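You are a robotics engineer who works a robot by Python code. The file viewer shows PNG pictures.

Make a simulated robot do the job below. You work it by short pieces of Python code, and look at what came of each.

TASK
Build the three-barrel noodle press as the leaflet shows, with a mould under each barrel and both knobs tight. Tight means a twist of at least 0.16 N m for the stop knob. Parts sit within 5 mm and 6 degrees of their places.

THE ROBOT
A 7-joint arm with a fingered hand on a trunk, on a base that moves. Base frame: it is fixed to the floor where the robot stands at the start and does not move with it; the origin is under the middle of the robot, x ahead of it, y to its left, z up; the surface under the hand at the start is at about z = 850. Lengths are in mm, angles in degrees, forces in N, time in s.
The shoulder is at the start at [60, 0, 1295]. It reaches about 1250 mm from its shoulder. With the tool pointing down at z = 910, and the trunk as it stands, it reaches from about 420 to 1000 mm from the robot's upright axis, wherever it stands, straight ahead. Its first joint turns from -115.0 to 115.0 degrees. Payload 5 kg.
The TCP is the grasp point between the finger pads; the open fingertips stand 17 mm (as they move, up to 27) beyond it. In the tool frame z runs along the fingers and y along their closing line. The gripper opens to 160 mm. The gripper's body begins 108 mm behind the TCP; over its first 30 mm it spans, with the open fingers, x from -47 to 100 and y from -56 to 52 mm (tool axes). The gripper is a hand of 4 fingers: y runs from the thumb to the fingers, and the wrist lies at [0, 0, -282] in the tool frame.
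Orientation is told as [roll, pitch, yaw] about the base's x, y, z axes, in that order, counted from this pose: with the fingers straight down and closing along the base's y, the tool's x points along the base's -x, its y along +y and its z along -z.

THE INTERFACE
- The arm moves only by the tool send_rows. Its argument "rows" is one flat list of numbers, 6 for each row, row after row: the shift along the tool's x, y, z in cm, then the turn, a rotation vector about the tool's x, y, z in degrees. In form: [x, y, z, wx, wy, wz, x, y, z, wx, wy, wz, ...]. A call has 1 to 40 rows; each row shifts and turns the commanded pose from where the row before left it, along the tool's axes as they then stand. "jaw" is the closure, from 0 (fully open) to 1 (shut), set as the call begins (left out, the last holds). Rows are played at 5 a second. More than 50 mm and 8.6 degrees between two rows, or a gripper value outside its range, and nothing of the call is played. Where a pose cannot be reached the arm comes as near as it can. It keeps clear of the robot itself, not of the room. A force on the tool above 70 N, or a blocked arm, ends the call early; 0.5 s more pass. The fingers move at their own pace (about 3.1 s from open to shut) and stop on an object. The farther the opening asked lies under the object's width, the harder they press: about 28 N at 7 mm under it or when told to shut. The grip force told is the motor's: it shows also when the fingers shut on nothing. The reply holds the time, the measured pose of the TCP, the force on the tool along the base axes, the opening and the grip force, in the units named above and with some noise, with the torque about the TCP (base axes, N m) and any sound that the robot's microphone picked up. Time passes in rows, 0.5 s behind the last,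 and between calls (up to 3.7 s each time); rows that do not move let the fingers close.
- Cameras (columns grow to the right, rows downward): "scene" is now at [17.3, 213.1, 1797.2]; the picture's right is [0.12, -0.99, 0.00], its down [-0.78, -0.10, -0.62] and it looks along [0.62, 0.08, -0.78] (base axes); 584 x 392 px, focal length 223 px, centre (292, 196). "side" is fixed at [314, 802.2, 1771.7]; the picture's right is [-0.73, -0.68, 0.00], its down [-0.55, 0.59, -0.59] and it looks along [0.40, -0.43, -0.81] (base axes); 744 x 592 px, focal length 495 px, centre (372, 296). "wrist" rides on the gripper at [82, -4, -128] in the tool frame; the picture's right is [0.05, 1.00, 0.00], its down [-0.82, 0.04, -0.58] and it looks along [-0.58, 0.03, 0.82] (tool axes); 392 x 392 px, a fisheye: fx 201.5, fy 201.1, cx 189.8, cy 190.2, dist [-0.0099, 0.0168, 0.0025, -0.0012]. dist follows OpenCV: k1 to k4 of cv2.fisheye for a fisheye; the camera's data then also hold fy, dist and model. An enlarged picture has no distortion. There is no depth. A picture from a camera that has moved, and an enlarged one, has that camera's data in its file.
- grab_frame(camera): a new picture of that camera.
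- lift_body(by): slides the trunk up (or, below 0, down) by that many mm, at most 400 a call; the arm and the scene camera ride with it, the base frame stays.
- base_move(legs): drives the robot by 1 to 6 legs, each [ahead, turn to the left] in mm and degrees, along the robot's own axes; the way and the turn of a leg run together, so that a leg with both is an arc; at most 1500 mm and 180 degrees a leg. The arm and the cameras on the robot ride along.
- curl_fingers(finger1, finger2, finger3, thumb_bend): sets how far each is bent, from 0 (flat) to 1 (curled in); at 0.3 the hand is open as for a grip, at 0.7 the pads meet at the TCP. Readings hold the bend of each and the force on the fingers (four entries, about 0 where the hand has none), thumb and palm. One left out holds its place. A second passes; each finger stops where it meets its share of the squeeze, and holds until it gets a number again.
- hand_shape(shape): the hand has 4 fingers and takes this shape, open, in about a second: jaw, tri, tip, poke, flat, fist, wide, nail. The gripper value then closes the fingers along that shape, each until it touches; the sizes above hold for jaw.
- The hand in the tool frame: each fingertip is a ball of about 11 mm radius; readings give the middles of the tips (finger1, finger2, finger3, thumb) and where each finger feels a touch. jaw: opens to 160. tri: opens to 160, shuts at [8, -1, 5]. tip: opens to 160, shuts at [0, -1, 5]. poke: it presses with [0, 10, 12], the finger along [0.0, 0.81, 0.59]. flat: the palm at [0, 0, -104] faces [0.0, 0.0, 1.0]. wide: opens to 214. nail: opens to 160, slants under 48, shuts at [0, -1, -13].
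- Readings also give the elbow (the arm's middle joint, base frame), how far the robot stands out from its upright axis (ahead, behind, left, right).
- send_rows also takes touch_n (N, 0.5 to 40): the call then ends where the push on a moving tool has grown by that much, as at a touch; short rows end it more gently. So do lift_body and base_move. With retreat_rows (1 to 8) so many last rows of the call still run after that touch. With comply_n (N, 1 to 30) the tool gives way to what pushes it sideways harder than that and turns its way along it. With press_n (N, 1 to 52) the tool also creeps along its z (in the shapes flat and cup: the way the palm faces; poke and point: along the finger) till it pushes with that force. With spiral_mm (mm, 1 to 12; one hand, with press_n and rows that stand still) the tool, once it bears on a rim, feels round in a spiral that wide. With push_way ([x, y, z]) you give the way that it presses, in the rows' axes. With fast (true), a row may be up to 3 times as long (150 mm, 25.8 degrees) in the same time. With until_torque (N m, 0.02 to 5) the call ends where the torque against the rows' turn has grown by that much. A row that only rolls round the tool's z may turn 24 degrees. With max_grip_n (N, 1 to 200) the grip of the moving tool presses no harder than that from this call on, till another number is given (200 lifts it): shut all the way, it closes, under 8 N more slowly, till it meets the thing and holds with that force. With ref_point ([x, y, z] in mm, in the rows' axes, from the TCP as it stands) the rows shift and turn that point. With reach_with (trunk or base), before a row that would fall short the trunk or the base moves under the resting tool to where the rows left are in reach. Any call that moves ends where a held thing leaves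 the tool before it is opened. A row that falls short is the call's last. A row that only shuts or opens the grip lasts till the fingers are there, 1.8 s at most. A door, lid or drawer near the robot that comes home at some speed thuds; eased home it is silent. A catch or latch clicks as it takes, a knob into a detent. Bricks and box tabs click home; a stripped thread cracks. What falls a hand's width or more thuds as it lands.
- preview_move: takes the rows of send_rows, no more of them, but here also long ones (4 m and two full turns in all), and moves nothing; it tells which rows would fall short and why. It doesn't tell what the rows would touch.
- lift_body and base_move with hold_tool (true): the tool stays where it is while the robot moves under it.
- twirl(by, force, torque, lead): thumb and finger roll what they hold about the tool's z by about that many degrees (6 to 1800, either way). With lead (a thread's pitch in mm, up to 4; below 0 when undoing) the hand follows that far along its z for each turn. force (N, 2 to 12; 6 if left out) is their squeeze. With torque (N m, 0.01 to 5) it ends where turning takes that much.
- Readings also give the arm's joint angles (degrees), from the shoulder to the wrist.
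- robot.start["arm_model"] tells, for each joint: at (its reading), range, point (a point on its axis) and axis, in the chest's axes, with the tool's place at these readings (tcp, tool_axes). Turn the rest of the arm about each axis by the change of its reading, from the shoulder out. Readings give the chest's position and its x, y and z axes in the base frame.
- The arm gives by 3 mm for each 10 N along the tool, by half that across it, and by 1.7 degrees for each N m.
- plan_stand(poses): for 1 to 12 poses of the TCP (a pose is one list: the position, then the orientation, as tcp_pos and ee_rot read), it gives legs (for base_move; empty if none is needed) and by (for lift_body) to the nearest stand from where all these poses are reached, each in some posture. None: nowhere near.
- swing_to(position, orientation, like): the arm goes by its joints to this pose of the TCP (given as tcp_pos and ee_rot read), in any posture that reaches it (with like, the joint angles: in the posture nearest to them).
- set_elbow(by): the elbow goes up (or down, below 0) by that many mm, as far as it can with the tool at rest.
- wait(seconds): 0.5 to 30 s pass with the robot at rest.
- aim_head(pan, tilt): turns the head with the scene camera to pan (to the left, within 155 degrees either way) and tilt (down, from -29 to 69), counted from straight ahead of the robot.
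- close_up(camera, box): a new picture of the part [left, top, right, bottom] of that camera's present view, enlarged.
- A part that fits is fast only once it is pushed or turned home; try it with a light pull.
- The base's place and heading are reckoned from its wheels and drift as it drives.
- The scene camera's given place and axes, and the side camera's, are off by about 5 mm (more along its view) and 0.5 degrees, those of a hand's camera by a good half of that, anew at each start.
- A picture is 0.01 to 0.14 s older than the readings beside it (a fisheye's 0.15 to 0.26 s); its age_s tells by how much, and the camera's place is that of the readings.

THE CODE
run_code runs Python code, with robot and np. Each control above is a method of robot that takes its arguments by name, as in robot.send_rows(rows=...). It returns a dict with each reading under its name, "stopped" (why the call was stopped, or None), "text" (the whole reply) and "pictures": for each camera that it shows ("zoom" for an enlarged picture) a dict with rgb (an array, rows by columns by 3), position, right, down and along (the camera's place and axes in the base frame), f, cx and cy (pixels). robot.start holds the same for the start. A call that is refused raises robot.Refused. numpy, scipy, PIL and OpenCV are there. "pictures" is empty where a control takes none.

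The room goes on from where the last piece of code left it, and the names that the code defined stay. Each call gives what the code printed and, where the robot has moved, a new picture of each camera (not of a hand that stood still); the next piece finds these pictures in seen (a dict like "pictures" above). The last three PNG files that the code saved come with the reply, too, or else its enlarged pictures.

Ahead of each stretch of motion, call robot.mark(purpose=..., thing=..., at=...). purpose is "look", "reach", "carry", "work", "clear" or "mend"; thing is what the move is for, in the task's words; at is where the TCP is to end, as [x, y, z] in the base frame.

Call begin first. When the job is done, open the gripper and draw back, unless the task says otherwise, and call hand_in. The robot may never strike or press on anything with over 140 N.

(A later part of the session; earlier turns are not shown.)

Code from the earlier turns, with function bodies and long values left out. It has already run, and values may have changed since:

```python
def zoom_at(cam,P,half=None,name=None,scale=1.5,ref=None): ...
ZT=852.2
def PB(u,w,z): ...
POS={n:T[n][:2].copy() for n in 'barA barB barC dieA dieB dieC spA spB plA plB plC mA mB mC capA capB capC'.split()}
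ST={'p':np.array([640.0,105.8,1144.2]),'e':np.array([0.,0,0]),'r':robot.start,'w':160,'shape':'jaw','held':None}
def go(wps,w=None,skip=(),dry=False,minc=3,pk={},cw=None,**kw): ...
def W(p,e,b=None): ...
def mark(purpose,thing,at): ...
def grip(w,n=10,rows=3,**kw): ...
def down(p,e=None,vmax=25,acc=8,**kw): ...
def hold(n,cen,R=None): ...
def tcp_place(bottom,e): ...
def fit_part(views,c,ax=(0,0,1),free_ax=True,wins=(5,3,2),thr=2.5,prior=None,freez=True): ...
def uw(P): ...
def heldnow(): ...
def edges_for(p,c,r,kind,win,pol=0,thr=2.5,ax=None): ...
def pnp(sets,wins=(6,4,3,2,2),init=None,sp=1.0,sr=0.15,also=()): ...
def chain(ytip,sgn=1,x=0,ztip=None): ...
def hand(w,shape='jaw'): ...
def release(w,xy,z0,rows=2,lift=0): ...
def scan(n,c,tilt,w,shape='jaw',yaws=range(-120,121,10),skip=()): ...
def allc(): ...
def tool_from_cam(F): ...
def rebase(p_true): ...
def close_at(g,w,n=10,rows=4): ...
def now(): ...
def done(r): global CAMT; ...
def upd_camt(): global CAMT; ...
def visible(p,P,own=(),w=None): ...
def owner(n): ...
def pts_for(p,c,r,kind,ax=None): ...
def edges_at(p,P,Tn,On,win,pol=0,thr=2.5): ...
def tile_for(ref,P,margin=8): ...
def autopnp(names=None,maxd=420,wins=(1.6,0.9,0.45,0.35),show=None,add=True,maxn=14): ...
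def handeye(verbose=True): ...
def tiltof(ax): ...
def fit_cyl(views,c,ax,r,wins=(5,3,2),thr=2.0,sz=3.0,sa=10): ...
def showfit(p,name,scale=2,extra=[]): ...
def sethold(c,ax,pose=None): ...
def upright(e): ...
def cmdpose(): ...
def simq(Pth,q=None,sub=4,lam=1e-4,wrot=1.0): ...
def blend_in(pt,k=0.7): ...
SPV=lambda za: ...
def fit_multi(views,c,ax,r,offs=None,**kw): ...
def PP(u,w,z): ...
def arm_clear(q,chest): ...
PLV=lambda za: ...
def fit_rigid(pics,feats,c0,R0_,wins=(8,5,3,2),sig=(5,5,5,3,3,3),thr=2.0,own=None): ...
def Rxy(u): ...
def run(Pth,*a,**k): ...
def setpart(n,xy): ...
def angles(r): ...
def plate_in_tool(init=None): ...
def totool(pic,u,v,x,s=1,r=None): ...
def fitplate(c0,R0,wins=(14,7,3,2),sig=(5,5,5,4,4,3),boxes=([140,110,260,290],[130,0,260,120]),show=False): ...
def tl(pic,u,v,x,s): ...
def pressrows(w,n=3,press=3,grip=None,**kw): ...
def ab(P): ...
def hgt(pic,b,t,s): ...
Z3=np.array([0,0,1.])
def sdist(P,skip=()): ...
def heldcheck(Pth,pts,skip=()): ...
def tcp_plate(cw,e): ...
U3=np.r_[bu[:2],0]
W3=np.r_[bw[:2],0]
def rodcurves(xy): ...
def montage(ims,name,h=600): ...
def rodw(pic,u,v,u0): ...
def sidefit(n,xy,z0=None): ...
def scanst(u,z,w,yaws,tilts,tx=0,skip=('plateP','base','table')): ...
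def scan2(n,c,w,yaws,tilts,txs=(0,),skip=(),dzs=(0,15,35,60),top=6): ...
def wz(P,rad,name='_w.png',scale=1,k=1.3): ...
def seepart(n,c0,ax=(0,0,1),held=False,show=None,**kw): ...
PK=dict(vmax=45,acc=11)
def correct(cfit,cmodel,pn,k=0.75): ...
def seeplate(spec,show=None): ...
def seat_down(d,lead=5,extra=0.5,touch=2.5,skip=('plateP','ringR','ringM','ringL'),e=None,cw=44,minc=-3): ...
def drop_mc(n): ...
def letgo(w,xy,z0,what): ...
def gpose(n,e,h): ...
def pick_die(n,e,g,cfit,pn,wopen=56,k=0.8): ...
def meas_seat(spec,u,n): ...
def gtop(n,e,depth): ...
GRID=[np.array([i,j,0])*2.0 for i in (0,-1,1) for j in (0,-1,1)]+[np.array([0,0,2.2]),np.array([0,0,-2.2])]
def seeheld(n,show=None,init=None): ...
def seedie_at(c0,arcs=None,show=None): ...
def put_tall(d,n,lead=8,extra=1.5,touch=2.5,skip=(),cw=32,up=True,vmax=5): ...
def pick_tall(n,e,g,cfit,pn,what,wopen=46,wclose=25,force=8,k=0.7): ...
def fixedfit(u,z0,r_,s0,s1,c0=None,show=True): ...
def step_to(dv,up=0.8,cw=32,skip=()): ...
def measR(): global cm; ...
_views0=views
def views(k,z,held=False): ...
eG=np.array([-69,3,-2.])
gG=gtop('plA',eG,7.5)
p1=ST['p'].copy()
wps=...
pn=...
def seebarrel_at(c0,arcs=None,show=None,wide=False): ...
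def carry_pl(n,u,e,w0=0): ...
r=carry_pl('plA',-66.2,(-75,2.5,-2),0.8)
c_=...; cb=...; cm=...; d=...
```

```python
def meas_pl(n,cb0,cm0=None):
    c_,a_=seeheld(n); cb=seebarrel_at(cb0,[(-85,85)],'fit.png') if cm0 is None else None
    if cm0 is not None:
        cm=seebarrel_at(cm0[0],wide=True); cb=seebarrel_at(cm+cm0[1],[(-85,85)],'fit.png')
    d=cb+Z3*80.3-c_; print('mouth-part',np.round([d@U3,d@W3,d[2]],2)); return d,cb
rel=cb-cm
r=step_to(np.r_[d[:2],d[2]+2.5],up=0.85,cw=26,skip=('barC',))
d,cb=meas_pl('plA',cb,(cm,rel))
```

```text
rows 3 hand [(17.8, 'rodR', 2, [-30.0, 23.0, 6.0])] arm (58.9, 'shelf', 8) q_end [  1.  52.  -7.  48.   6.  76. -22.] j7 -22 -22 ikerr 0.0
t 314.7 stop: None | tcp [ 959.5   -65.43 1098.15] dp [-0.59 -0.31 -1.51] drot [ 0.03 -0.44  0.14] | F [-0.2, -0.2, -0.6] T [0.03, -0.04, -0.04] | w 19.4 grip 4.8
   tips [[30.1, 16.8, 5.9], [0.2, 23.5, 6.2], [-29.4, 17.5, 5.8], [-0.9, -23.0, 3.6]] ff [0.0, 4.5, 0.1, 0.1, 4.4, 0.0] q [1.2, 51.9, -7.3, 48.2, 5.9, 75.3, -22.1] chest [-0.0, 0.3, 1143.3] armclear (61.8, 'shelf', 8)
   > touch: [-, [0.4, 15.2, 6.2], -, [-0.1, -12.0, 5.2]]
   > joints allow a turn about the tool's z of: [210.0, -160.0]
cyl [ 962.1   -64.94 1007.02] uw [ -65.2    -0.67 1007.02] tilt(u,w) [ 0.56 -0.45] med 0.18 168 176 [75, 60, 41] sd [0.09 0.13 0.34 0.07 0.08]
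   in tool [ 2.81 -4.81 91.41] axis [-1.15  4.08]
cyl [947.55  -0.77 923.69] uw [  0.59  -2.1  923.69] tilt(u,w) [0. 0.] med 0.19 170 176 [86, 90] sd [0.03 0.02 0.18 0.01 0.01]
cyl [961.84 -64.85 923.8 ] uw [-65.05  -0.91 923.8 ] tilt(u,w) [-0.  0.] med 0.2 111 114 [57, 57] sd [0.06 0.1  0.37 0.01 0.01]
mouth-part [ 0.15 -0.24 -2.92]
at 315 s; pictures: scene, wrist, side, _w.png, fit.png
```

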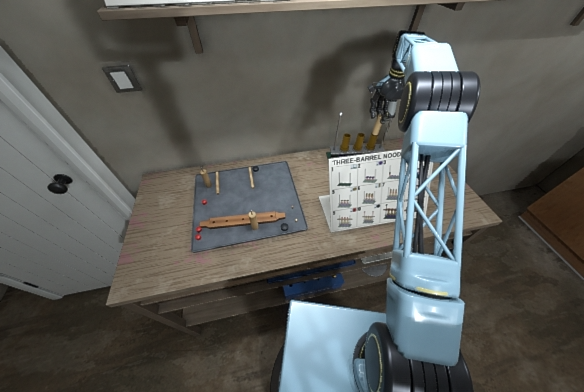

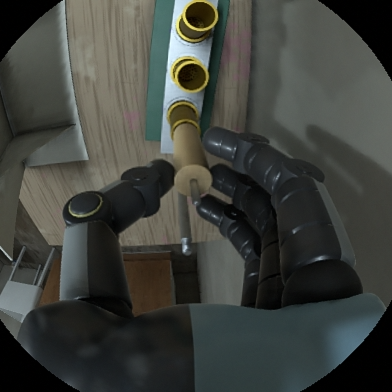

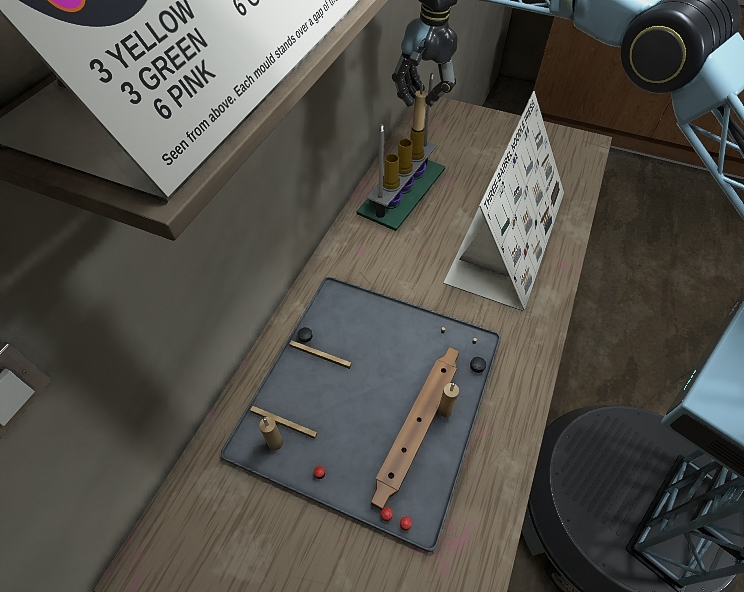

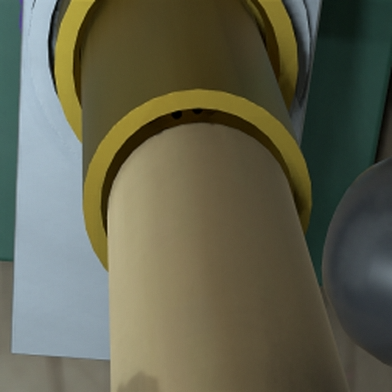

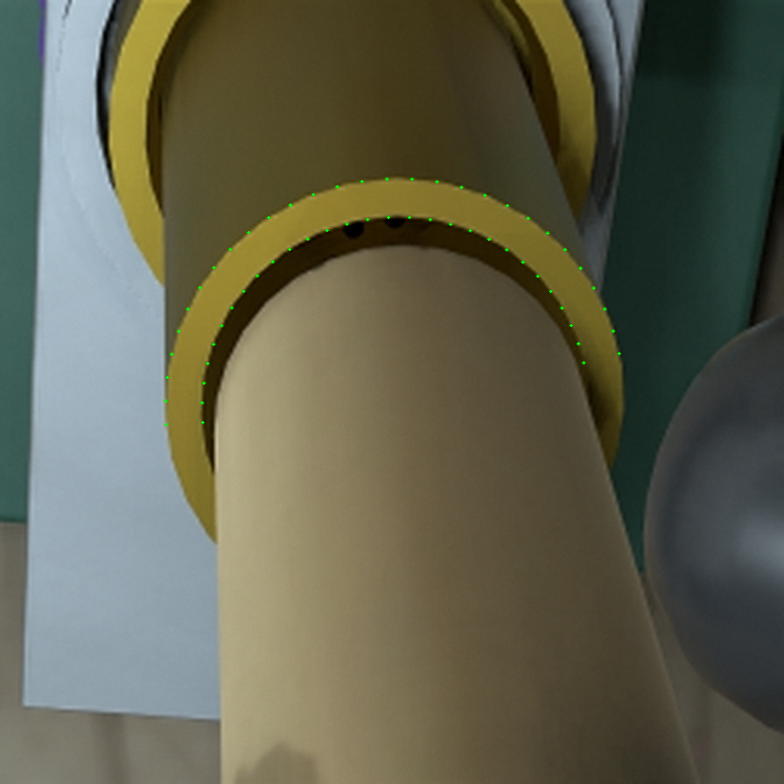

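```python
def insert_pl(d,bar,shift=np.zeros(3),short=5):
    p1=ST['p'].copy(); e=ST['e'].copy(); q=p1+np.r_[d[:2],0]
    r=go([W(q-Z3*1,e,0.5),W(q+Z3*(d[2]-7),e)],cw=26,pk=dict(vmax=3,acc=1.5),skip=(bar,),minc=1,touch_n=2)
    if r is None or r['stopped']: return None
    r=go([W(q+shift+Z3*(d[2]-80.3+short),e)],cw=26,pk=dict(vmax=5,acc=5),skip=(bar,'dieA','dieB','dieC','plateP','ringR','ringM','ringL'),minc=1,touch_n=4,still=1)
    return r
r=insert_pl(d*np.array([0.6,0.6,1]),'barC',-W3*0.7-U3*0.3)
zs1=zoom_at('side',PB(-66.2,0,1000),half=30,name='sl.png',scale=1.2)
```

```text
rows 5 hand [(17.8, 'rodR', 0, [-30.0, 23.0, 6.0])] arm (63.2, 'shelf', 8) q_end [  1.  52.  -7.  49.   6.  75. -22.] j7 -22 -22 ikerr 0.0
t 315.9 stop: None | tcp [ 958.38  -65.72 1089.75] dp [-1.55 -0.66  0.01] drot [ 0.03 -0.44  0.14] | F [0.5, 0.0, -1.0] T [0.0, -0.03, -0.04] | w 19.4 grip 4.7
   tips [[30.1, 16.8, 5.9], [0.2, 23.5, 6.2], [-29.4, 17.5, 5.8], [-0.9, -23.0, 3.6]] ff [0.0, 4.4, 0.0, 0.0, 4.5, 0.1] q [1.2, 52.0, -7.2, 49.1, 5.9, 74.3, -22.1] chest [-0.1, 0.3, 1143.3] armclear (68.2, 'shelf', 8)
   > touch: [-, [-0.6, 15.5, 6.3], -, [0.6, -12.0, 4.6]]
   > joints allow a turn about the tool's z of: [210.0, -160.0]
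rows 15 hand [(8.8, 'rodR', 14, [-38.0, 14.0, -120.0])] arm (72.4, 'shelf', 8) q_end [  1.  54.  -7.  54.   6.  68. -22.] j7 -22 -22 ikerr 0.0
t 319.4 stop: None | tcp [ 959.63  -64.66 1019.75] dp [ 0.32  0.83 -1.69] drot [ 0.03 -0.44  0.04] | F [-0.7, 0.9, 0.2] T [0.0, 0.0, 0.02] | w 19.4 grip 5.0
   tips [[30.1, 16.8, 5.9], [0.2, 23.5, 6.2], [-29.4, 17.5, 5.8], [-0.9, -23.0, 3.6]] ff [0.0, 4.7, 0.1, 0.1, 4.2, 0.0] q [0.5, 53.9, -8.4, 54.0, 7.3, 67.6, -23.0] chest [0.8, -0.4, 1142.1] armclear (103.9, 'wall', 13)
   > touch: [-, [-0.3, 14.9, 7.2], -, [-0.4, -11.6, 4.5]]
   > joints allow a turn about the tool's z of: [210.0, -170.0]
at 319 s; pictures: scene, wrist, side, sl.png
```

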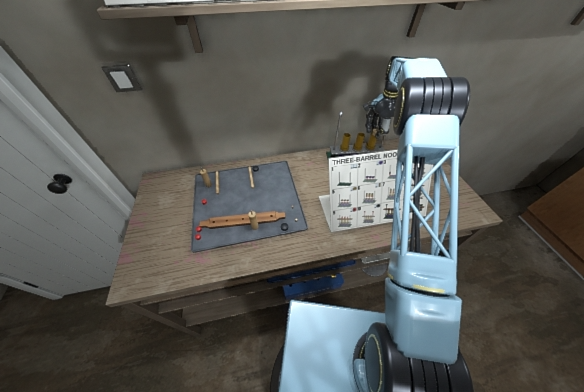

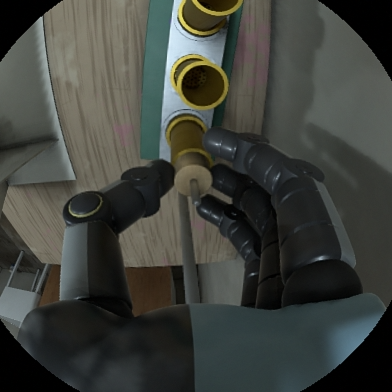

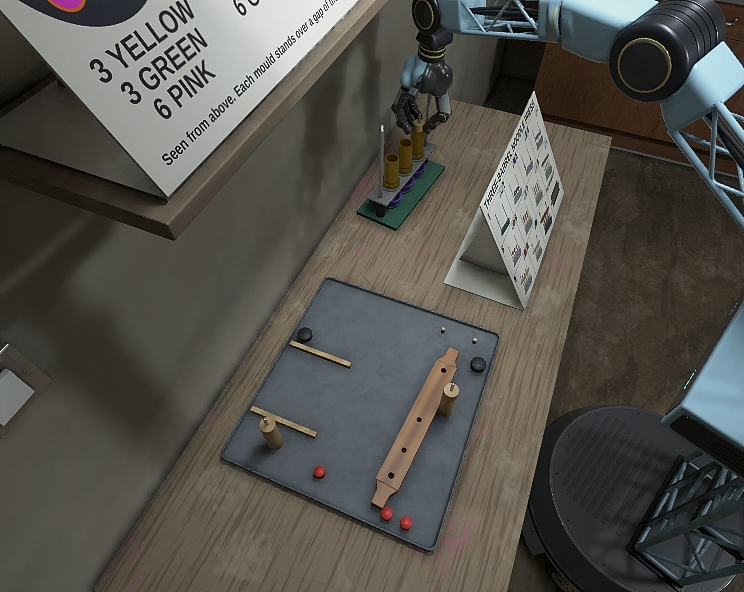

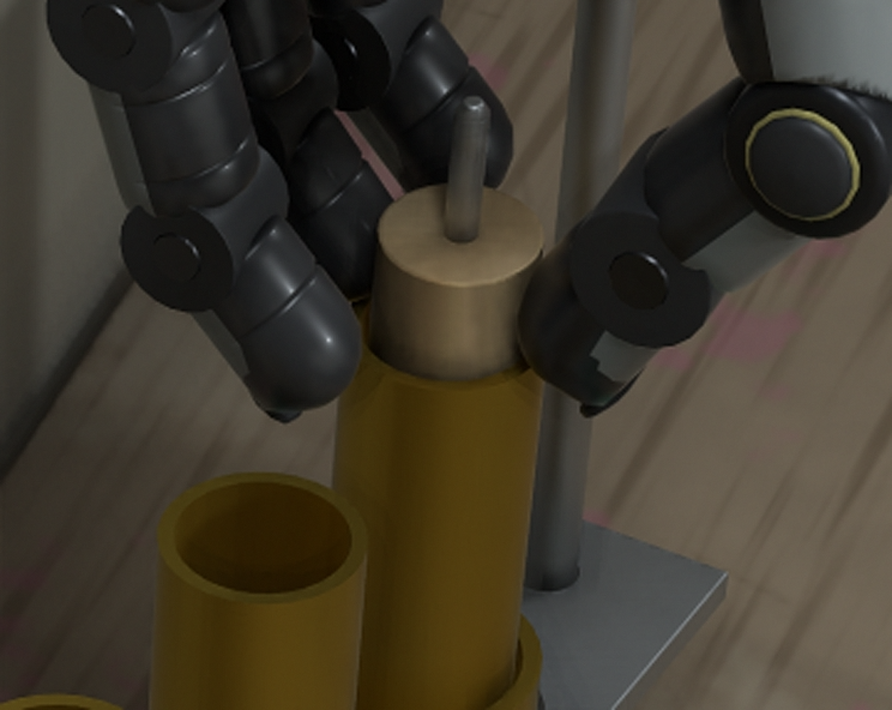

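```python
r=letgo(46,PB(-66,0.8,0)[:2],923.7,'plunger')
eG=np.array([-68,0,-1.]); gG=gtop('plB',eG,7.5)
p1=ST['p'].copy()
wps=[W(p1+Z3*58+U3*3,ST['e'],18),W(PB(-50,-100,1085),(-75,2,-2),55),W(PB(270,-128,1065),eG,70),W(gG+Z3*85+W3*25-U3*15,eG,40),W(gG+Z3*30,eG)]
mark('reach','plunger',gG+Z3*30)
r=go(wps,w=46,skip=('plA',),pk=PK,still=2,minc=3)
if r: c_,a_,pn,Rn=seepart('plB',np.r_[POS['plB'][:2],ZT],sa=0.3,offs=GRID)
zs1=zoom_at('side',PB(0,0,1000),half=45,name='sl.png',scale=1.2)
```

```text
opened 44.0 [0.0, 0.0, 0.0, 0.0, 0.0, 0.0]
rows 23 hand [(8.9, 'barC', 0, [0.0, 33.0, 6.0]), (15.5, 'plApin', 1, [0.0, 33.0, 6.0]), (16.2, 'rodR', 3, [-30.0, 33.0, 6.0]), (16.9, 'plBpin', 21, [0.0, -36.0, 4.0])] arm (77.5, 'shelf', 9) q_end [-48.  25.  -2. 114.   1.  40.  23.] j7 -23 23 ikerr 0.0001
t 326.0 stop: None | tcp [471.3  422.67 972.01] dp [-2.57 -0.2  -2.29] drot [ 0.06 -0.41  0.23] | F [-0.7, -0.6, -0.6] T [0.01, 0.01, -0.01] | w 44.5 grip 0.0
   tips [[29.5, 33.3, 6.0], [0.4, 34.0, 6.4], [-30.3, 32.6, 7.5], [-0.1, -36.1, 4.1]] ff [0.1, 0.0, 0.0, 0.0, 0.0, 0.0] q [-46.6, 24.7, -1.1, 114.6, -0.5, 39.3, 23.8] chest [0.7, -0.1, 1142.5] armclear (273.6, 'shelf', 9)
   > mean force: [-0.13, 0.22, -0.22]
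   > joints allow a turn about the tool's z of: [200.0, -250.0]
cyl [473.62 421.56 853.31] uw [ 509.16 -382.    853.31] tilt(u,w) [0.2 0.1] med 0.22 166 176 [75, 60, 41] sd [0.1  0.12 0.36 0.07 0.08]
   in tool [  0.06  -0.75 120.24] axis [0.04 1.68]
at 326 s; pictures: scene, wrist, side, _w.png, sl.png
```

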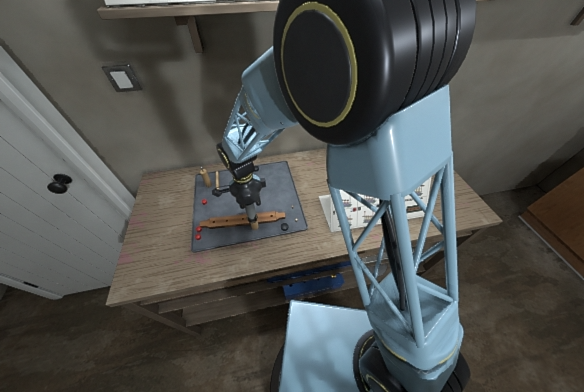

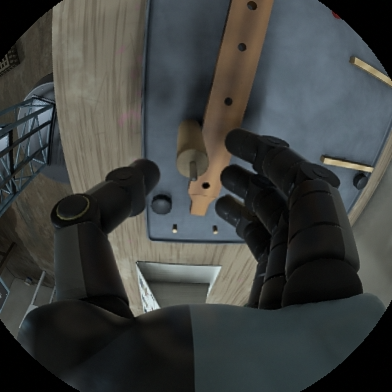

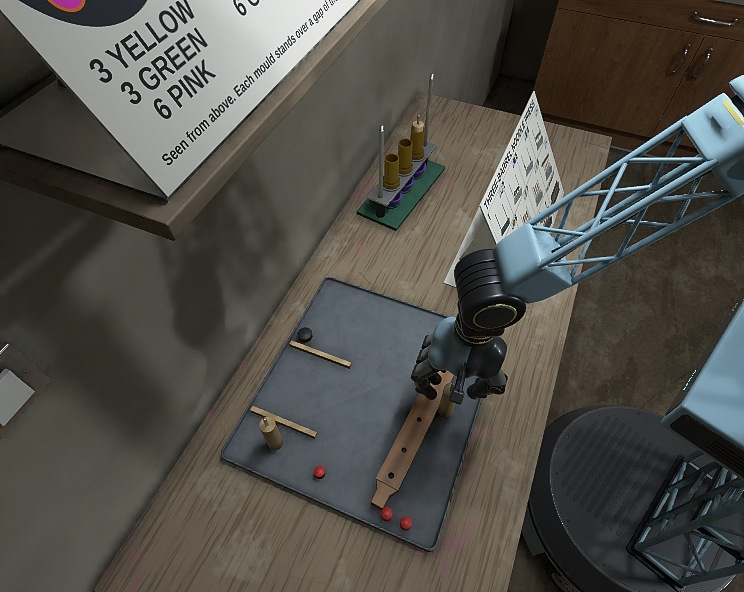

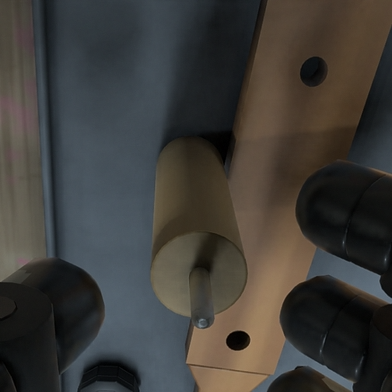

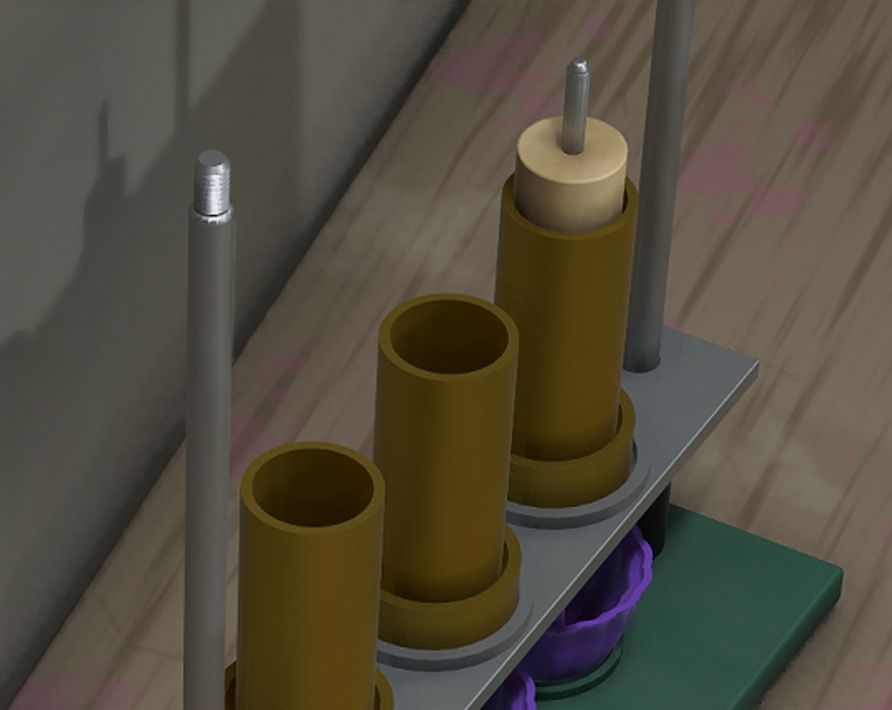

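```python
r=pick_tall('plB',eG,gG,c_,pn,'plunger',wopen=40,wclose=18,k=0.75)
if r: r=carry_pl('plB',-0.3,(-73,0,-2),0)
if r:
    c_,a_=seeheld('plB')
    cm=seebarrel_at(PB(67.5,0,923.7),wide=True); cb=seebarrel_at(cm-U3*67.8,[(-85,85)],'fit.png')
    d=cb+Z3*80.3-c_; print('mouth-part',np.round([d@U3,d@W3,d[2]],2),'barrel-left',np.round([(cb-cm)@U3,(cb-cm)@W3,(cb-cm)[2]],2))
```

```text
true-cmd [-2.79 -0.89 -1.89]
rows 4 hand [(56.9, 'beam', 3, [-36.0, 29.0, 18.0])] arm (267.8, 'leaf', 11) q_end [-47.  28.  -1. 115.  -0.  37.  24.] j7 24 24 ikerr 0.0
t 327.3 stop: None | tcp [474.33 421.49 942.91] dp [ 0.46 -1.38 -1.4 ] drot [ 0.09 -0.5   0.33] | F [0.1, -0.3, 0.0] T [0.0, -0.01, -0.03] | w 40.0 grip 0.0
   tips [[30.0, 30.7, 6.5], [0.1, 30.7, 6.4], [-30.2, 31.2, 6.0], [-0.3, -31.9, 3.4]] ff [0.0, 0.0, 0.0, 0.1, 0.1, 0.0] q [-47.4, 27.5, -2.2, 115.0, 0.5, 36.3, 22.8] chest [1.1, 0.0, 1142.8] armclear (264.7, 'leaf', 11)
   > joints allow a turn about the tool's z of: [200.0, -250.0]
cyl [473.32 422.14 852.65] uw [ 509.79 -382.18  852.65] tilt(u,w) [0.22 0.19] med 0.23 156 176 [75, 60, 41] sd [0.1  0.12 0.31 0.07 0.08]
   in tool [-0.02 -3.18 91.73] axis [0.09 1.58]
true-cmd [ 0.5   0.38 -0.33]
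t 328.9 stop: None | tcp [474.52 420.99 942.8 ] dp [ 0.56 -1.96 -1.44] drot [ 0.06 -0.41  0.13] | F [-0.9, -0.3, 0.8] T [-0.02, -0.01, 0.03] | w 22.4 grip 8.1
   tips [[30.3, 18.8, 5.0], [0.0, 24.9, 6.2], [-29.8, 19.1, 4.2], [-0.1, -22.4, 2.8]] ff [0.0, 4.5, 0.0, 0.0, 4.7, 0.0] q [-47.4, 27.4, -2.2, 115.0, 0.5, 36.3, 22.7] chest [1.2, 0.0, 1142.8] armclear (265.0, 'leaf', 11)
   > mean force: [0.01, 0.01, 0.32]
   > touch: [-, [1.3, 15.3, 5.9], -, [-0.1, -11.4, 4.0]]
   > joints allow a turn about the tool's z of: [200.0, -250.0]
cyl [471.5  421.01 852.97] uw [ 509.04 -384.19  852.97] tilt(u,w) [0.77 3.63] med 0.37 157 175 [74, 60, 41] sd [0.09 0.13 0.37 0.09 0.08]
   in tool [ 0.2  -5.36 91.26] axis [0.   5.06]
[-73.    -0.    -5.07]
rows 22 hand [(10.9, 'beamh', 0, [1.0, 1.0, 81.0]), (11.7, 'barB', 21, [1.0, -6.0, 80.0]), (34.5, 'rodL', 14, [-30.0, 47.0, -26.0]), (73.7, 'leaf', 11, [0.0, -64.0, -57.0])] arm (44.1, 'shelf', 9) q_end [ -3.  49.  -8.  54.   8.  73. -21.] j7 -22 23 ikerr 0.0
t 334.2 stop: None | tcp [ 946.82   -2.5  1107.14] dp [-0.42 -0.29  0.76] drot [ 0.11 -0.41 -0.07] | F [-0.4, -0.4, -0.2] T [0.01, 0.0, -0.04] | w 19.1 grip 3.1
   tips [[29.7, 17.0, 5.4], [-0.4, 23.6, 7.0], [-30.4, 17.9, 4.7], [0.0, -22.8, 5.0]] ff [0.0, 3.7, 0.0, 0.0, 3.8, 0.0] q [-2.4, 48.7, -7.0, 53.1, 7.3, 73.2, -21.0] chest [1.3, -0.2, 1143.3] armclear (48.9, 'shelf', 8)
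   > mean force: [-0.07, 0.1, -0.51]
   > touch: [-, [1.1, 15.4, 6.9], -, [0.7, -12.9, 5.4]]
   > joints allow a turn about the tool's z of: [210.0, -170.0]
cyl [ 952.59   -1.25 1016.08] uw [  -0.88    2.75 1016.08] tilt(u,w) [ 0.57 -2.66] med 0.26 171 176 [75, 60, 41] sd [0.09 0.12 0.34 0.07 0.08]
   in tool [ 0.67 -2.7  90.74] axis [0.86 2.93]
cyl [933.94  65.72 922.76] uw [ 68.46  -2.14 922.76] tilt(u,w) [-0.  0.] med 0.16 170 178 [88, 90] sd [0.03 0.02 0.18 0.01 0.01]
cyl [947.54  -0.85 922.87] uw [  0.51  -2.12 922.87] tilt(u,w) [-0.  0.] med 0.18 110 113 [57, 56] sd [0.06 0.09 0.38 0.01 0.01]
mouth-part [  1.4   -4.86 -12.91] barrel-left [-67.94   0.02   0.11]
at 334 s; pictures: scene, wrist, side, _w.png, fit.png
```

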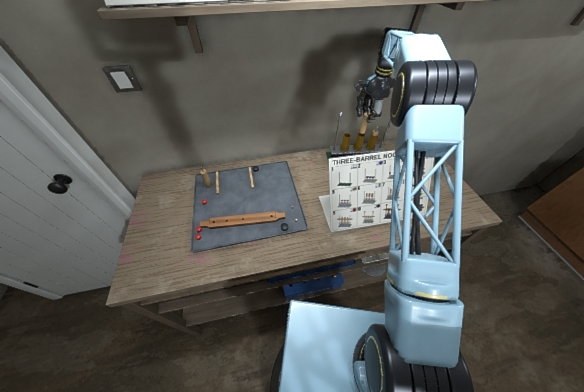

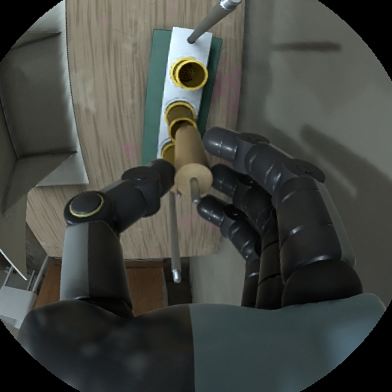

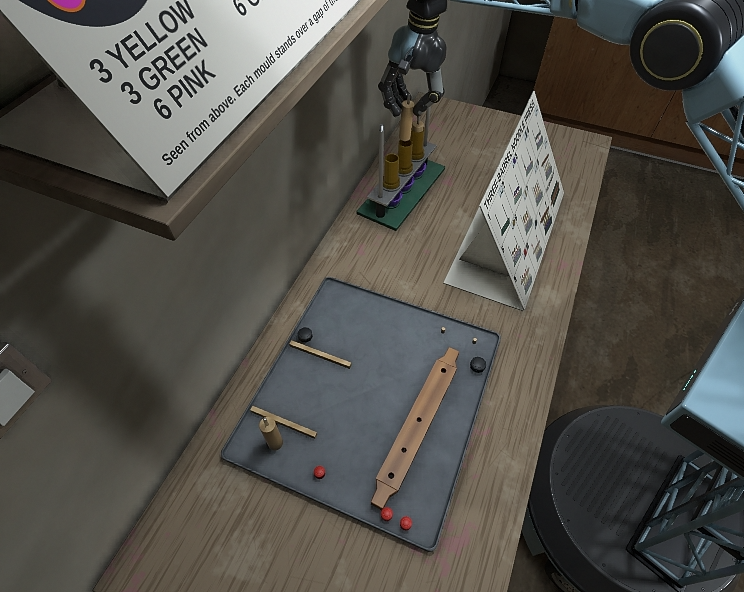

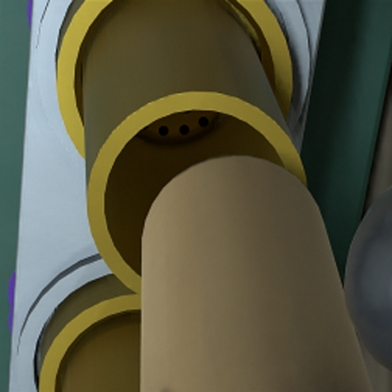

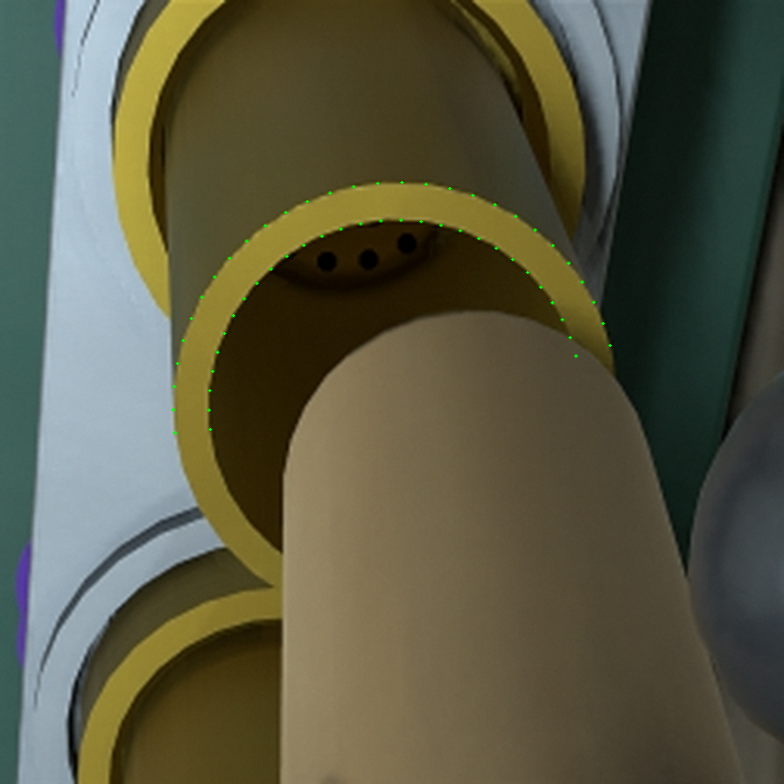

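```python
rel=cb-cm
r=step_to(np.r_[d[:2],d[2]+2.8],up=1.0,cw=26,skip=('barB',))
d,cb=meas_pl('plB',cb,(cm,rel))
if np.linalg.norm(d[:2])<1.0 and d[2]<-1:
    r=insert_pl(d*np.array([0.8,0.8,1]),'barB',-W3*0.4)
zs1=zoom_at('side',PB(0,0,1000),half=30,name='sl.png',scale=1.2)
```

```text
rows 4 hand [(34.5, 'barA', 3, [6.0, -1.0, 81.0])] arm (52.6, 'shelf', 8) q_end [ -2.  51.  -7.  51.   7.  76. -21.] j7 -21 -21 ikerr 0.0
t 335.7 stop: None | tcp [ 946.39   -3.49 1097.24] dp [ 0.57 -1.36  0.86] drot [ 0.   -0.27 -0.08] | F [-0.5, 0.4, -0.4] T [-0.04, 0.03, -0.01] | w 18.7 grip 5.6
   tips [[29.7, 17.0, 5.4], [0.0, 24.3, 7.1], [-30.3, 16.5, 4.7], [0.4, -21.7, 4.4]] ff [0.0, 5.9, 0.0, 0.1, 5.9, 0.0] q [-2.1, 50.8, -6.9, 50.0, 7.3, 76.5, -20.7] chest [1.4, -0.3, 1143.3] armclear (54.5, 'shelf', 8)
   > touch: [-, [1.4, 16.4, 6.0], -, [1.1, -12.3, 4.4]]
   > joints allow a turn about the tool's z of: [210.0, -160.0]
cyl [ 949.15   -0.44 1006.19] uw [   0.59   -0.47 1006.19] tilt(u,w) [0.17 0.42] med 0.16 171 175 [74, 60, 41] sd [0.08 0.12 0.36 0.07 0.08]
   in tool [ 0.35 -3.91 90.81] axis [0.98 3.73]
cyl [935.68  66.67 922.28] uw [ 69.04  -0.24 922.28] tilt(u,w) [-0.  0.] med 0.16 173 177 [87, 90] sd [0.03 0.02 0.18 0.01 0.01]
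cyl [949.33   0.16 922.44] uw [  1.15  -0.16 922.44] tilt(u,w) [-0.  0.] med 0.21 112 114 [57, 57] sd [0.05 0.09 0.37 0.01 0.01]
mouth-part [ 0.55  0.3  -3.45]
rows 6 hand [(32.5, 'barA', 4, [6.0, -1.0, 81.0])] arm (59.2, 'shelf', 8) q_end [ -2.  51.  -7.  52.   7.  75. -21.] j7 -21 -21 ikerr 0.0
t 337.5 stop: None | tcp [ 946.67   -1.48 1087.84] dp [0.71 0.17 1.91] drot [ 0.03 -0.36 -0.08] | F [0.3, -0.8, -0.7] T [0.02, 0.03, 0.0] | w 18.8 grip 6.5
   tips [[30.4, 16.7, 6.4], [0.1, 23.1, 7.2], [-30.1, 17.5, 6.7], [0.6, -22.5, 4.5]] ff [0.0, 5.3, 0.0, 0.0, 5.3, 0.1] q [-2.2, 51.0, -6.8, 50.9, 7.3, 75.4, -20.7] chest [1.2, -0.2, 1143.3] armclear (62.2, 'shelf', 8)
   > touch: [-, [1.0, 15.1, 7.1], -, [1.2, -11.9, 6.0]]
   > joints allow a turn about the tool's z of: [210.0, -170.0]
rows 15 hand [(12.2, 'barA', 14, [30.0, 23.0, 6.0]), (23.0, 'plA', 9, [-30.0, 23.0, 6.0]), (30.8, 'plApin', 6, [-30.0, 23.0, 6.0])] arm (69.4, 'shelf', 8) q_end [ -2.  53.  -7.  57.   8.  68. -21.] j7 -21 -21 ikerr 0.0
t 340.9 stop: None | tcp [ 945.12   -2.72 1019.74] dp [-0.46 -0.98  2.11] drot [ 0.03 -0.36 -0.08] | F [-0.3, -1.3, 0.2] T [0.01, 0.04, -0.02] | w 19.5 grip 7.0
   tips [[29.6, 17.3, 4.9], [0.1, 23.1, 7.2], [-30.2, 17.1, 5.3], [0.6, -22.5, 4.5]] ff [0.0, 5.4, 0.0, 0.1, 5.1, 0.1] q [-2.7, 52.9, -7.8, 56.0, 8.6, 68.5, -21.8] chest [0.1, -0.4, 1142.6] armclear (91.5, 'wall', 13)
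   > touch: [-, [1.2, 15.0, 7.0], -, [0.8, -14.2, 5.3]]
   > joints allow a turn about the tool's z of: [210.0, -170.0]
at 341 s; pictures: scene, wrist, side, _w.png, fit.png, sl.png
```

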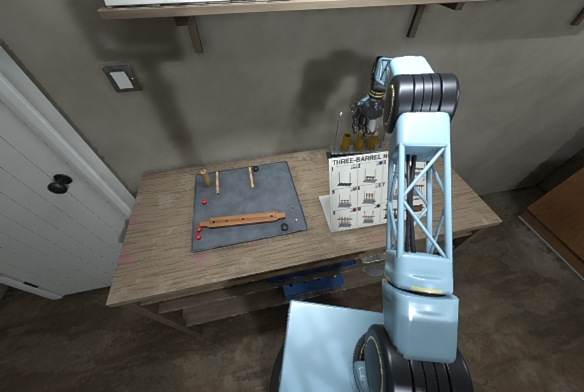

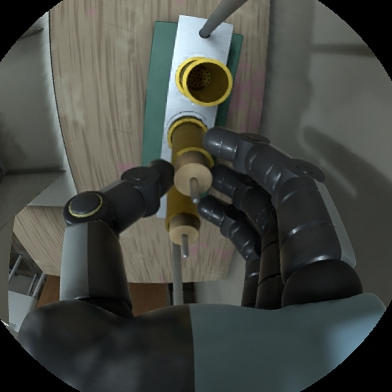

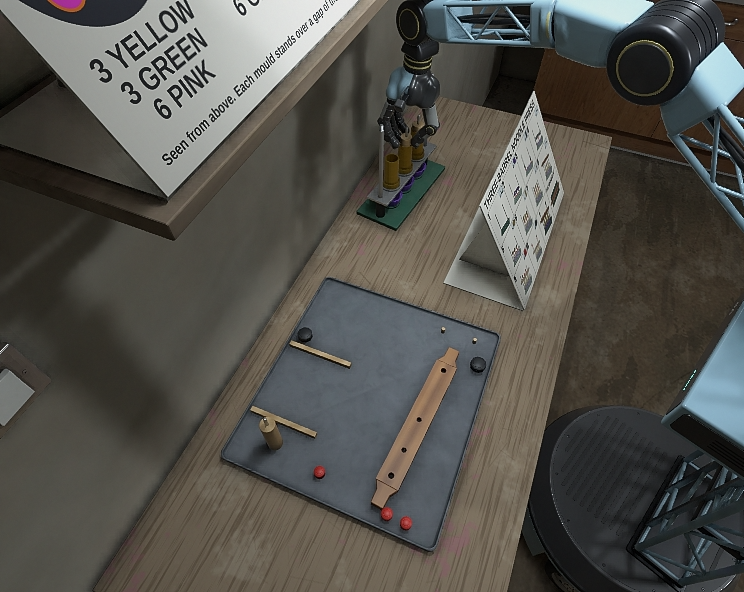

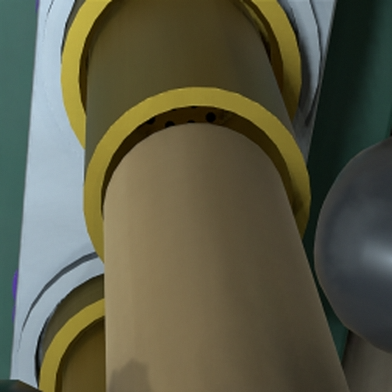

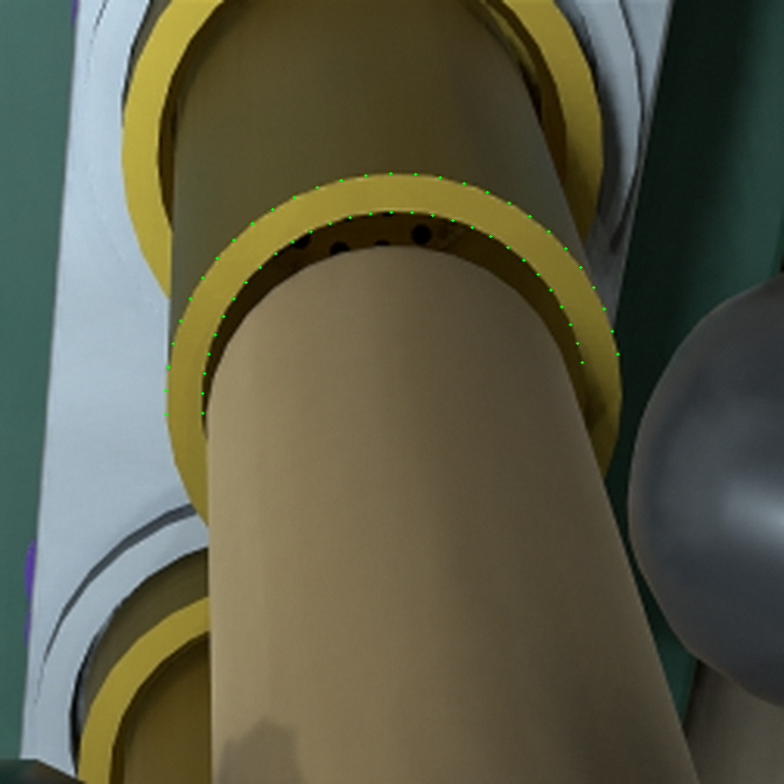

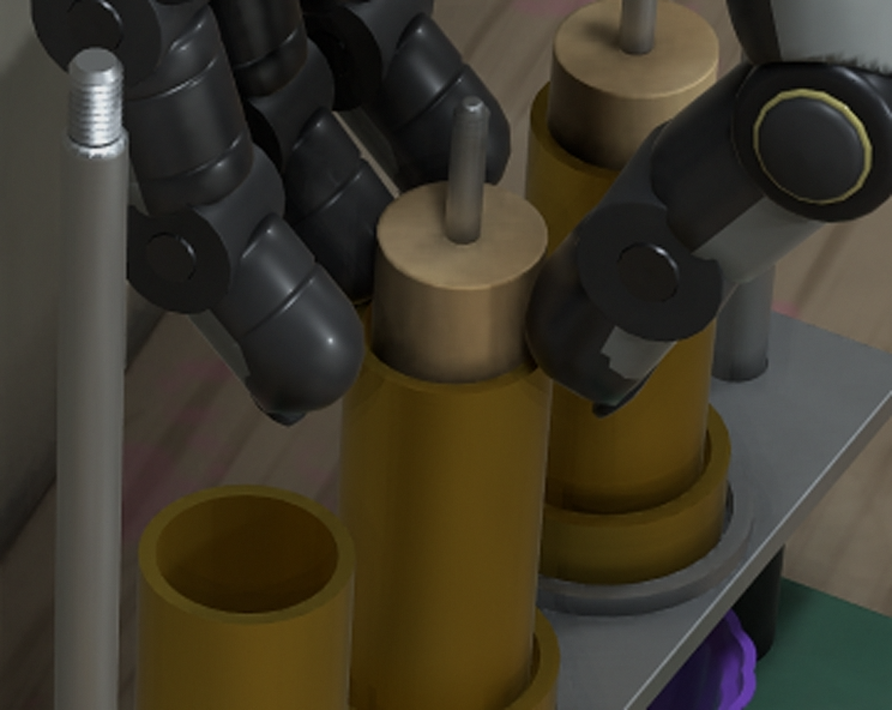

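```python
r=letgo(46,PB(-0.3,0,0)[:2],923.7,'plunger')
eG=np.array([-68,-3,-1.]); gG=gtop('plC',eG,7.5)
p1=ST['p'].copy()
wps=[W(p1+Z3*58,ST['e'],18),W(PB(10,-100,1085),(-74,0,-2),55),W(PB(290,-128,1070),eG,80),W(gG+Z3*80-U3*25,eG,45),W(gG+Z3*30,eG)]
mark('reach','plunger',gG+Z3*30)
r=go(wps,w=46,skip=('plB',),pk=PK,still=2,minc=3)
if r: c_,a_,pn,Rn=seepart('plC',np.r_[POS['plC'][:2],ZT],sa=0.3,offs=GRID)
def pins(us,show=True):
    out=[]
    for u in us:
        zs1=zoom_at('side',PB(u,0,1025),half=14,name='sl.png',scale=1); zc1=zoom_at('scene',PB(u,0,1025),half=8,name='cl.png',scale=1)
        c_,a_=fit_multi([(zs1,'c',94.6,13.96,[(-150,150)]),(zs1,'s',98,113,3.0),(zc1,'c',94.6,13.96,[(-150,150)]),(zc1,'s',98,113,3.0)],PB(u,0,923.7),(0,0,1),14,sz=1,sa=0.01,offs=[g*0.6 for g in GRID[:9]])
        out.append(uw(c_))
    return np.array(out)
print(pins([-66.2,0]))
```

```text
opened 44.8 [0.0, 0.1, 0.1, 0.0, 0.0, 0.1]
rows 24 hand [(5.5, 'barB', 0, [0.0, 33.0, 6.0]), (14.3, 'plBpin', 2, [0.0, 33.0, 6.0]), (18.5, 'plC', 23, [0.0, -36.0, 4.0]), (19.5, 'plCpin', 22, [0.0, 33.0, 6.0])] arm (74.4, 'shelf', 9) q_end [-49.  61.  -3.  46.   6.  71.  24.] j7 -22 24 ikerr 0.0001
t 347.7 stop: None | tcp [666.71 689.88 974.02] dp [-2.66 -1.91 -0.29] drot [ 0.05 -0.41  0.  ] | F [0.7, -0.2, 0.1] T [0.0, 0.03, 0.03] | w 45.3 grip 0.1
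   tips [[29.7, 33.3, 6.1], [0.2, 33.4, 6.1], [-30.6, 32.9, 6.5], [0.3, -36.0, 4.0]] ff [0.0, 0.0, 0.0, 0.0, 0.0, 0.1] q [-49.1, 59.9, -2.9, 47.8, 4.7, 70.0, 24.2] chest [-0.2, 0.9, 1142.3] armclear (104.4, 'wall', 11)
   > mean force: [-0.01, 0.44, -0.28]
   > joints allow a turn about the tool's z of: [160.0, -210.0]
cyl [667.73 691.39 850.69] uw [ 734.72 -137.86  850.69] tilt(u,w) [-0.15 -0.01] med 0.33 161 176 [75, 60, 41] sd [0.11 0.12 0.47 0.07 0.09]
   in tool [ -6.9   -2.25 122.7 ] axis [2.8  1.39]
cyl [964.41 -66.09 923.97] uw [-66.79   1.36 923.97] tilt(u,w) [0. 0.] med 0.55 263 313 [101, 59, 101, 52] sd [0.05 0.06 0.06 0.01 0.01]
cyl [949.65  -2.4  924.22] uw [ -1.43  -0.37 924.22] tilt(u,w) [0. 0.] med 0.67 222 319 [101, 59, 101, 58] sd [0.06 0.05 0.06 0.01 0.01]
[[-66.79   1.36 923.97]
 [ -1.43  -0.37 924.22]]
at 348 s; pictures: scene, wrist, side, _w.png, sl.png, cl.png
```

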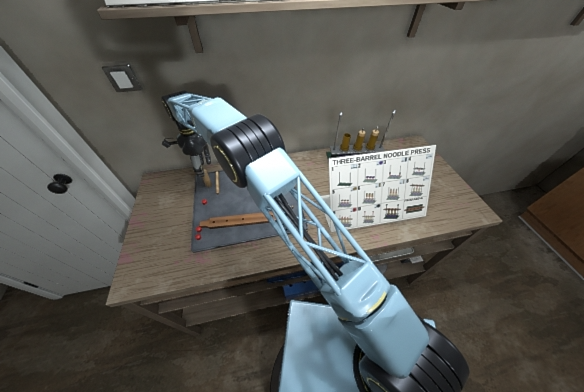

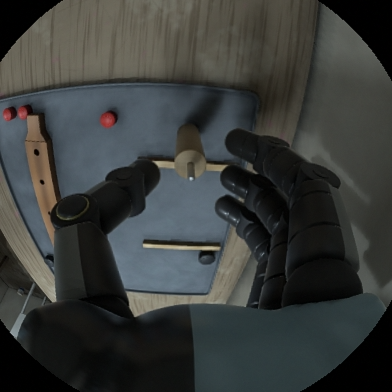

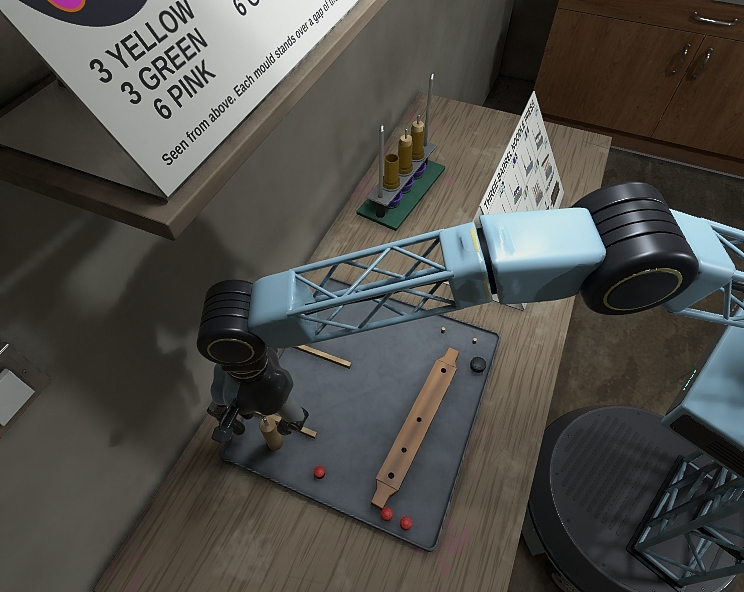

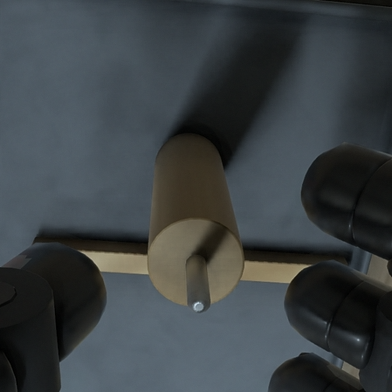

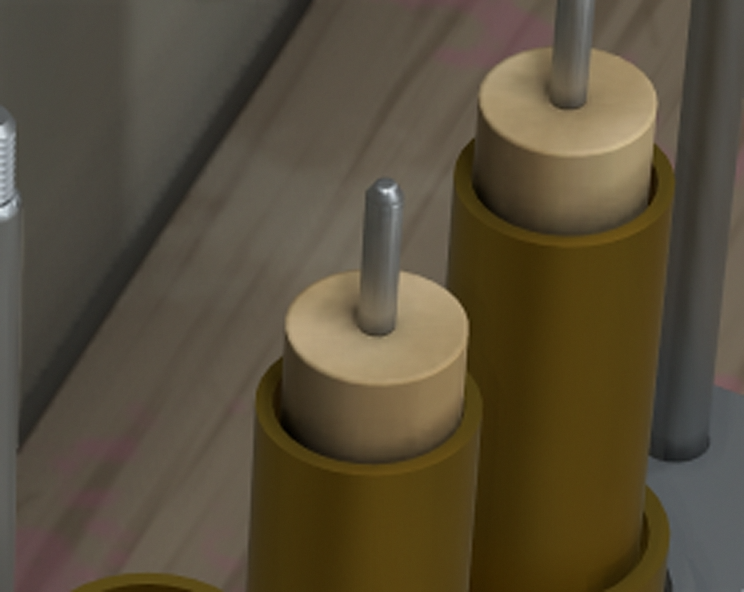

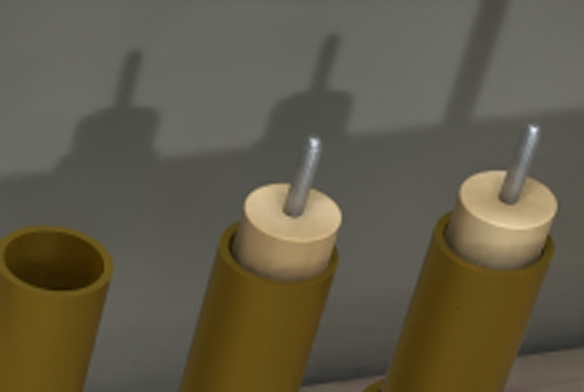

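```python
r=pick_tall('plC',eG,gG,c_,pn,'plunger',wopen=40,wclose=18,k=0.75)
def carry_pl(n,u,e,w0=0):
    eS=upright(np.array(e,float)); print(eS); eS=np.array([e[0],e[1],np.clip(eS[2]+0.7,-6,1)]); hv=tcp_place(PB(u,w0,1004+11),eS)
    p1=ST['p'].copy(); mid=(ST['e']+eS)/2
    wps=[W(p1+Z3*80-U3*15,ST['e'],45),W(PB(270,-112,1108),mid*0.3+eS*0.7,70),W(PB(u-8,-92,1120),eS,45),W(hv+Z3*10-W3*14-U3*2,eS,12),W(hv,eS)]
    mark('carry','plunger',hv)
    return go(wps,cw=26,pk=PK,still=3,skip=('table','beam','rim3'),minc=4)
if r: r=carry_pl('plC',67,(-72,-3,-2),0)
if r:
    c_,a_=seeheld('plC')
    z=wz(PB(67.5,0,1004),24)
    cb,_=fit_multi([(z,'c',80.3,17.52,[(-95,95)]),(z,'c',80.3,14.75,[(-95,95)])],PB(68,-1,923.2),(0,0,1),17.5,sa=0.01,sz=0.7,offs=GRID[:9]+[g*2 for g in GRID[1:9]]); showfit(z,'fit.png')
    d=cb+Z3*80.3-c_; print('mouth-part',np.round([d@U3,d@W3,d[2]],2))
```

```text
true-cmd [-1.45  0.3   0.81]
rows 5 hand [(58.5, 'stick2', 4, [-36.0, 29.0, 18.0]), (70.5, 'wall', 2, [-30.0, 61.0, -56.0])] arm (99.5, 'wall', 11) q_end [-49.  62.  -3.  47.   5.  69.  24.] j7 24 24 ikerr 0.0
t 349.0 stop: None | tcp [668.05 689.6  944.71] dp [-1.33 -2.18  0.41] drot [ 0.05 -0.41  0.  ] | F [0.3, 0.8, 0.1] T [0.0, 0.02, -0.01] | w 39.9 grip 0.0
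   tips [[29.6, 31.2, 5.9], [-0.4, 30.6, 6.0], [-29.9, 30.5, 6.7], [0.0, -32.9, 4.5]] ff [0.0, 0.0, 0.0, 0.0, 0.0, 0.1] q [-49.0, 61.4, -2.8, 48.6, 4.7, 67.7, 24.0] chest [-0.2, 1.0, 1142.3] armclear (102.9, 'wall', 11)
   > joints allow a turn about the tool's z of: [160.0, -210.0]
cyl [668.82 690.54 850.86] uw [ 733.67 -136.97  850.86] tilt(u,w) [-0.17 -0.02] med 0.19 164 176 [75, 60, 41] sd [0.09 0.11 0.35 0.07 0.08]
   in tool [-3.61 -3.76 93.13] axis [2.77 1.35]
true-cmd [ 1.31 -0.44  1.16]
t 350.3 stop: None | tcp [669.05 691.2  942.61] dp [-0.59 -0.5  -1.92] drot [ 0.05 -0.41  0.  ] | F [-0.4, 0.1, -0.1] T [0.0, -0.03, -0.02] | w 23.8 grip 7.6
   tips [[29.8, 19.3, 4.8], [0.2, 23.5, 6.0], [-29.4, 18.0, 4.9], [-0.4, -23.1, 2.4]] ff [0.0, 4.2, 0.0, 0.0, 4.0, 0.0] q [-49.1, 61.4, -2.8, 48.7, 4.7, 67.6, 24.0] chest [-0.2, 0.9, 1142.3] armclear (103.8, 'wall', 11)
   > mean force: [0.03, 0.18, 0.39]
   > touch: [-, [0.5, 14.5, 6.0], -, [-0.9, -12.1, 4.3]]
   > joints allow a turn about the tool's z of: [160.0, -210.0]
cyl [668.22 691.55 850.56] uw [ 734.78 -137.34  850.56] tilt(u,w) [0.48 1.91] med 0.22 167 176 [75, 60, 41] sd [0.1  0.11 0.36 0.07 0.08]
   in tool [-5.04 -3.4  91.82] axis [2.94 3.31]
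[-71.93  -2.94  -3.31]
rows 22 hand [(3.9, 'rodL', 19, [30.0, 33.0, -5.0]), (21.3, 'stick2', 0, [-7.0, -3.0, 80.0]), (69.9, 'shelf', 14, [0.0, 0.0, -282.0]), (79.0, 'wall', 4, [-30.0, 59.0, -56.0])] arm (40.0, 'shelf', 8) q_end [ -6.  50.  -6.  51.   9.  78. -18.] j7 -19 24 ikerr 0.0
NOT RUN: clearance
at 350 s; pictures: scene, wrist, side, _w.png, fit.png
```

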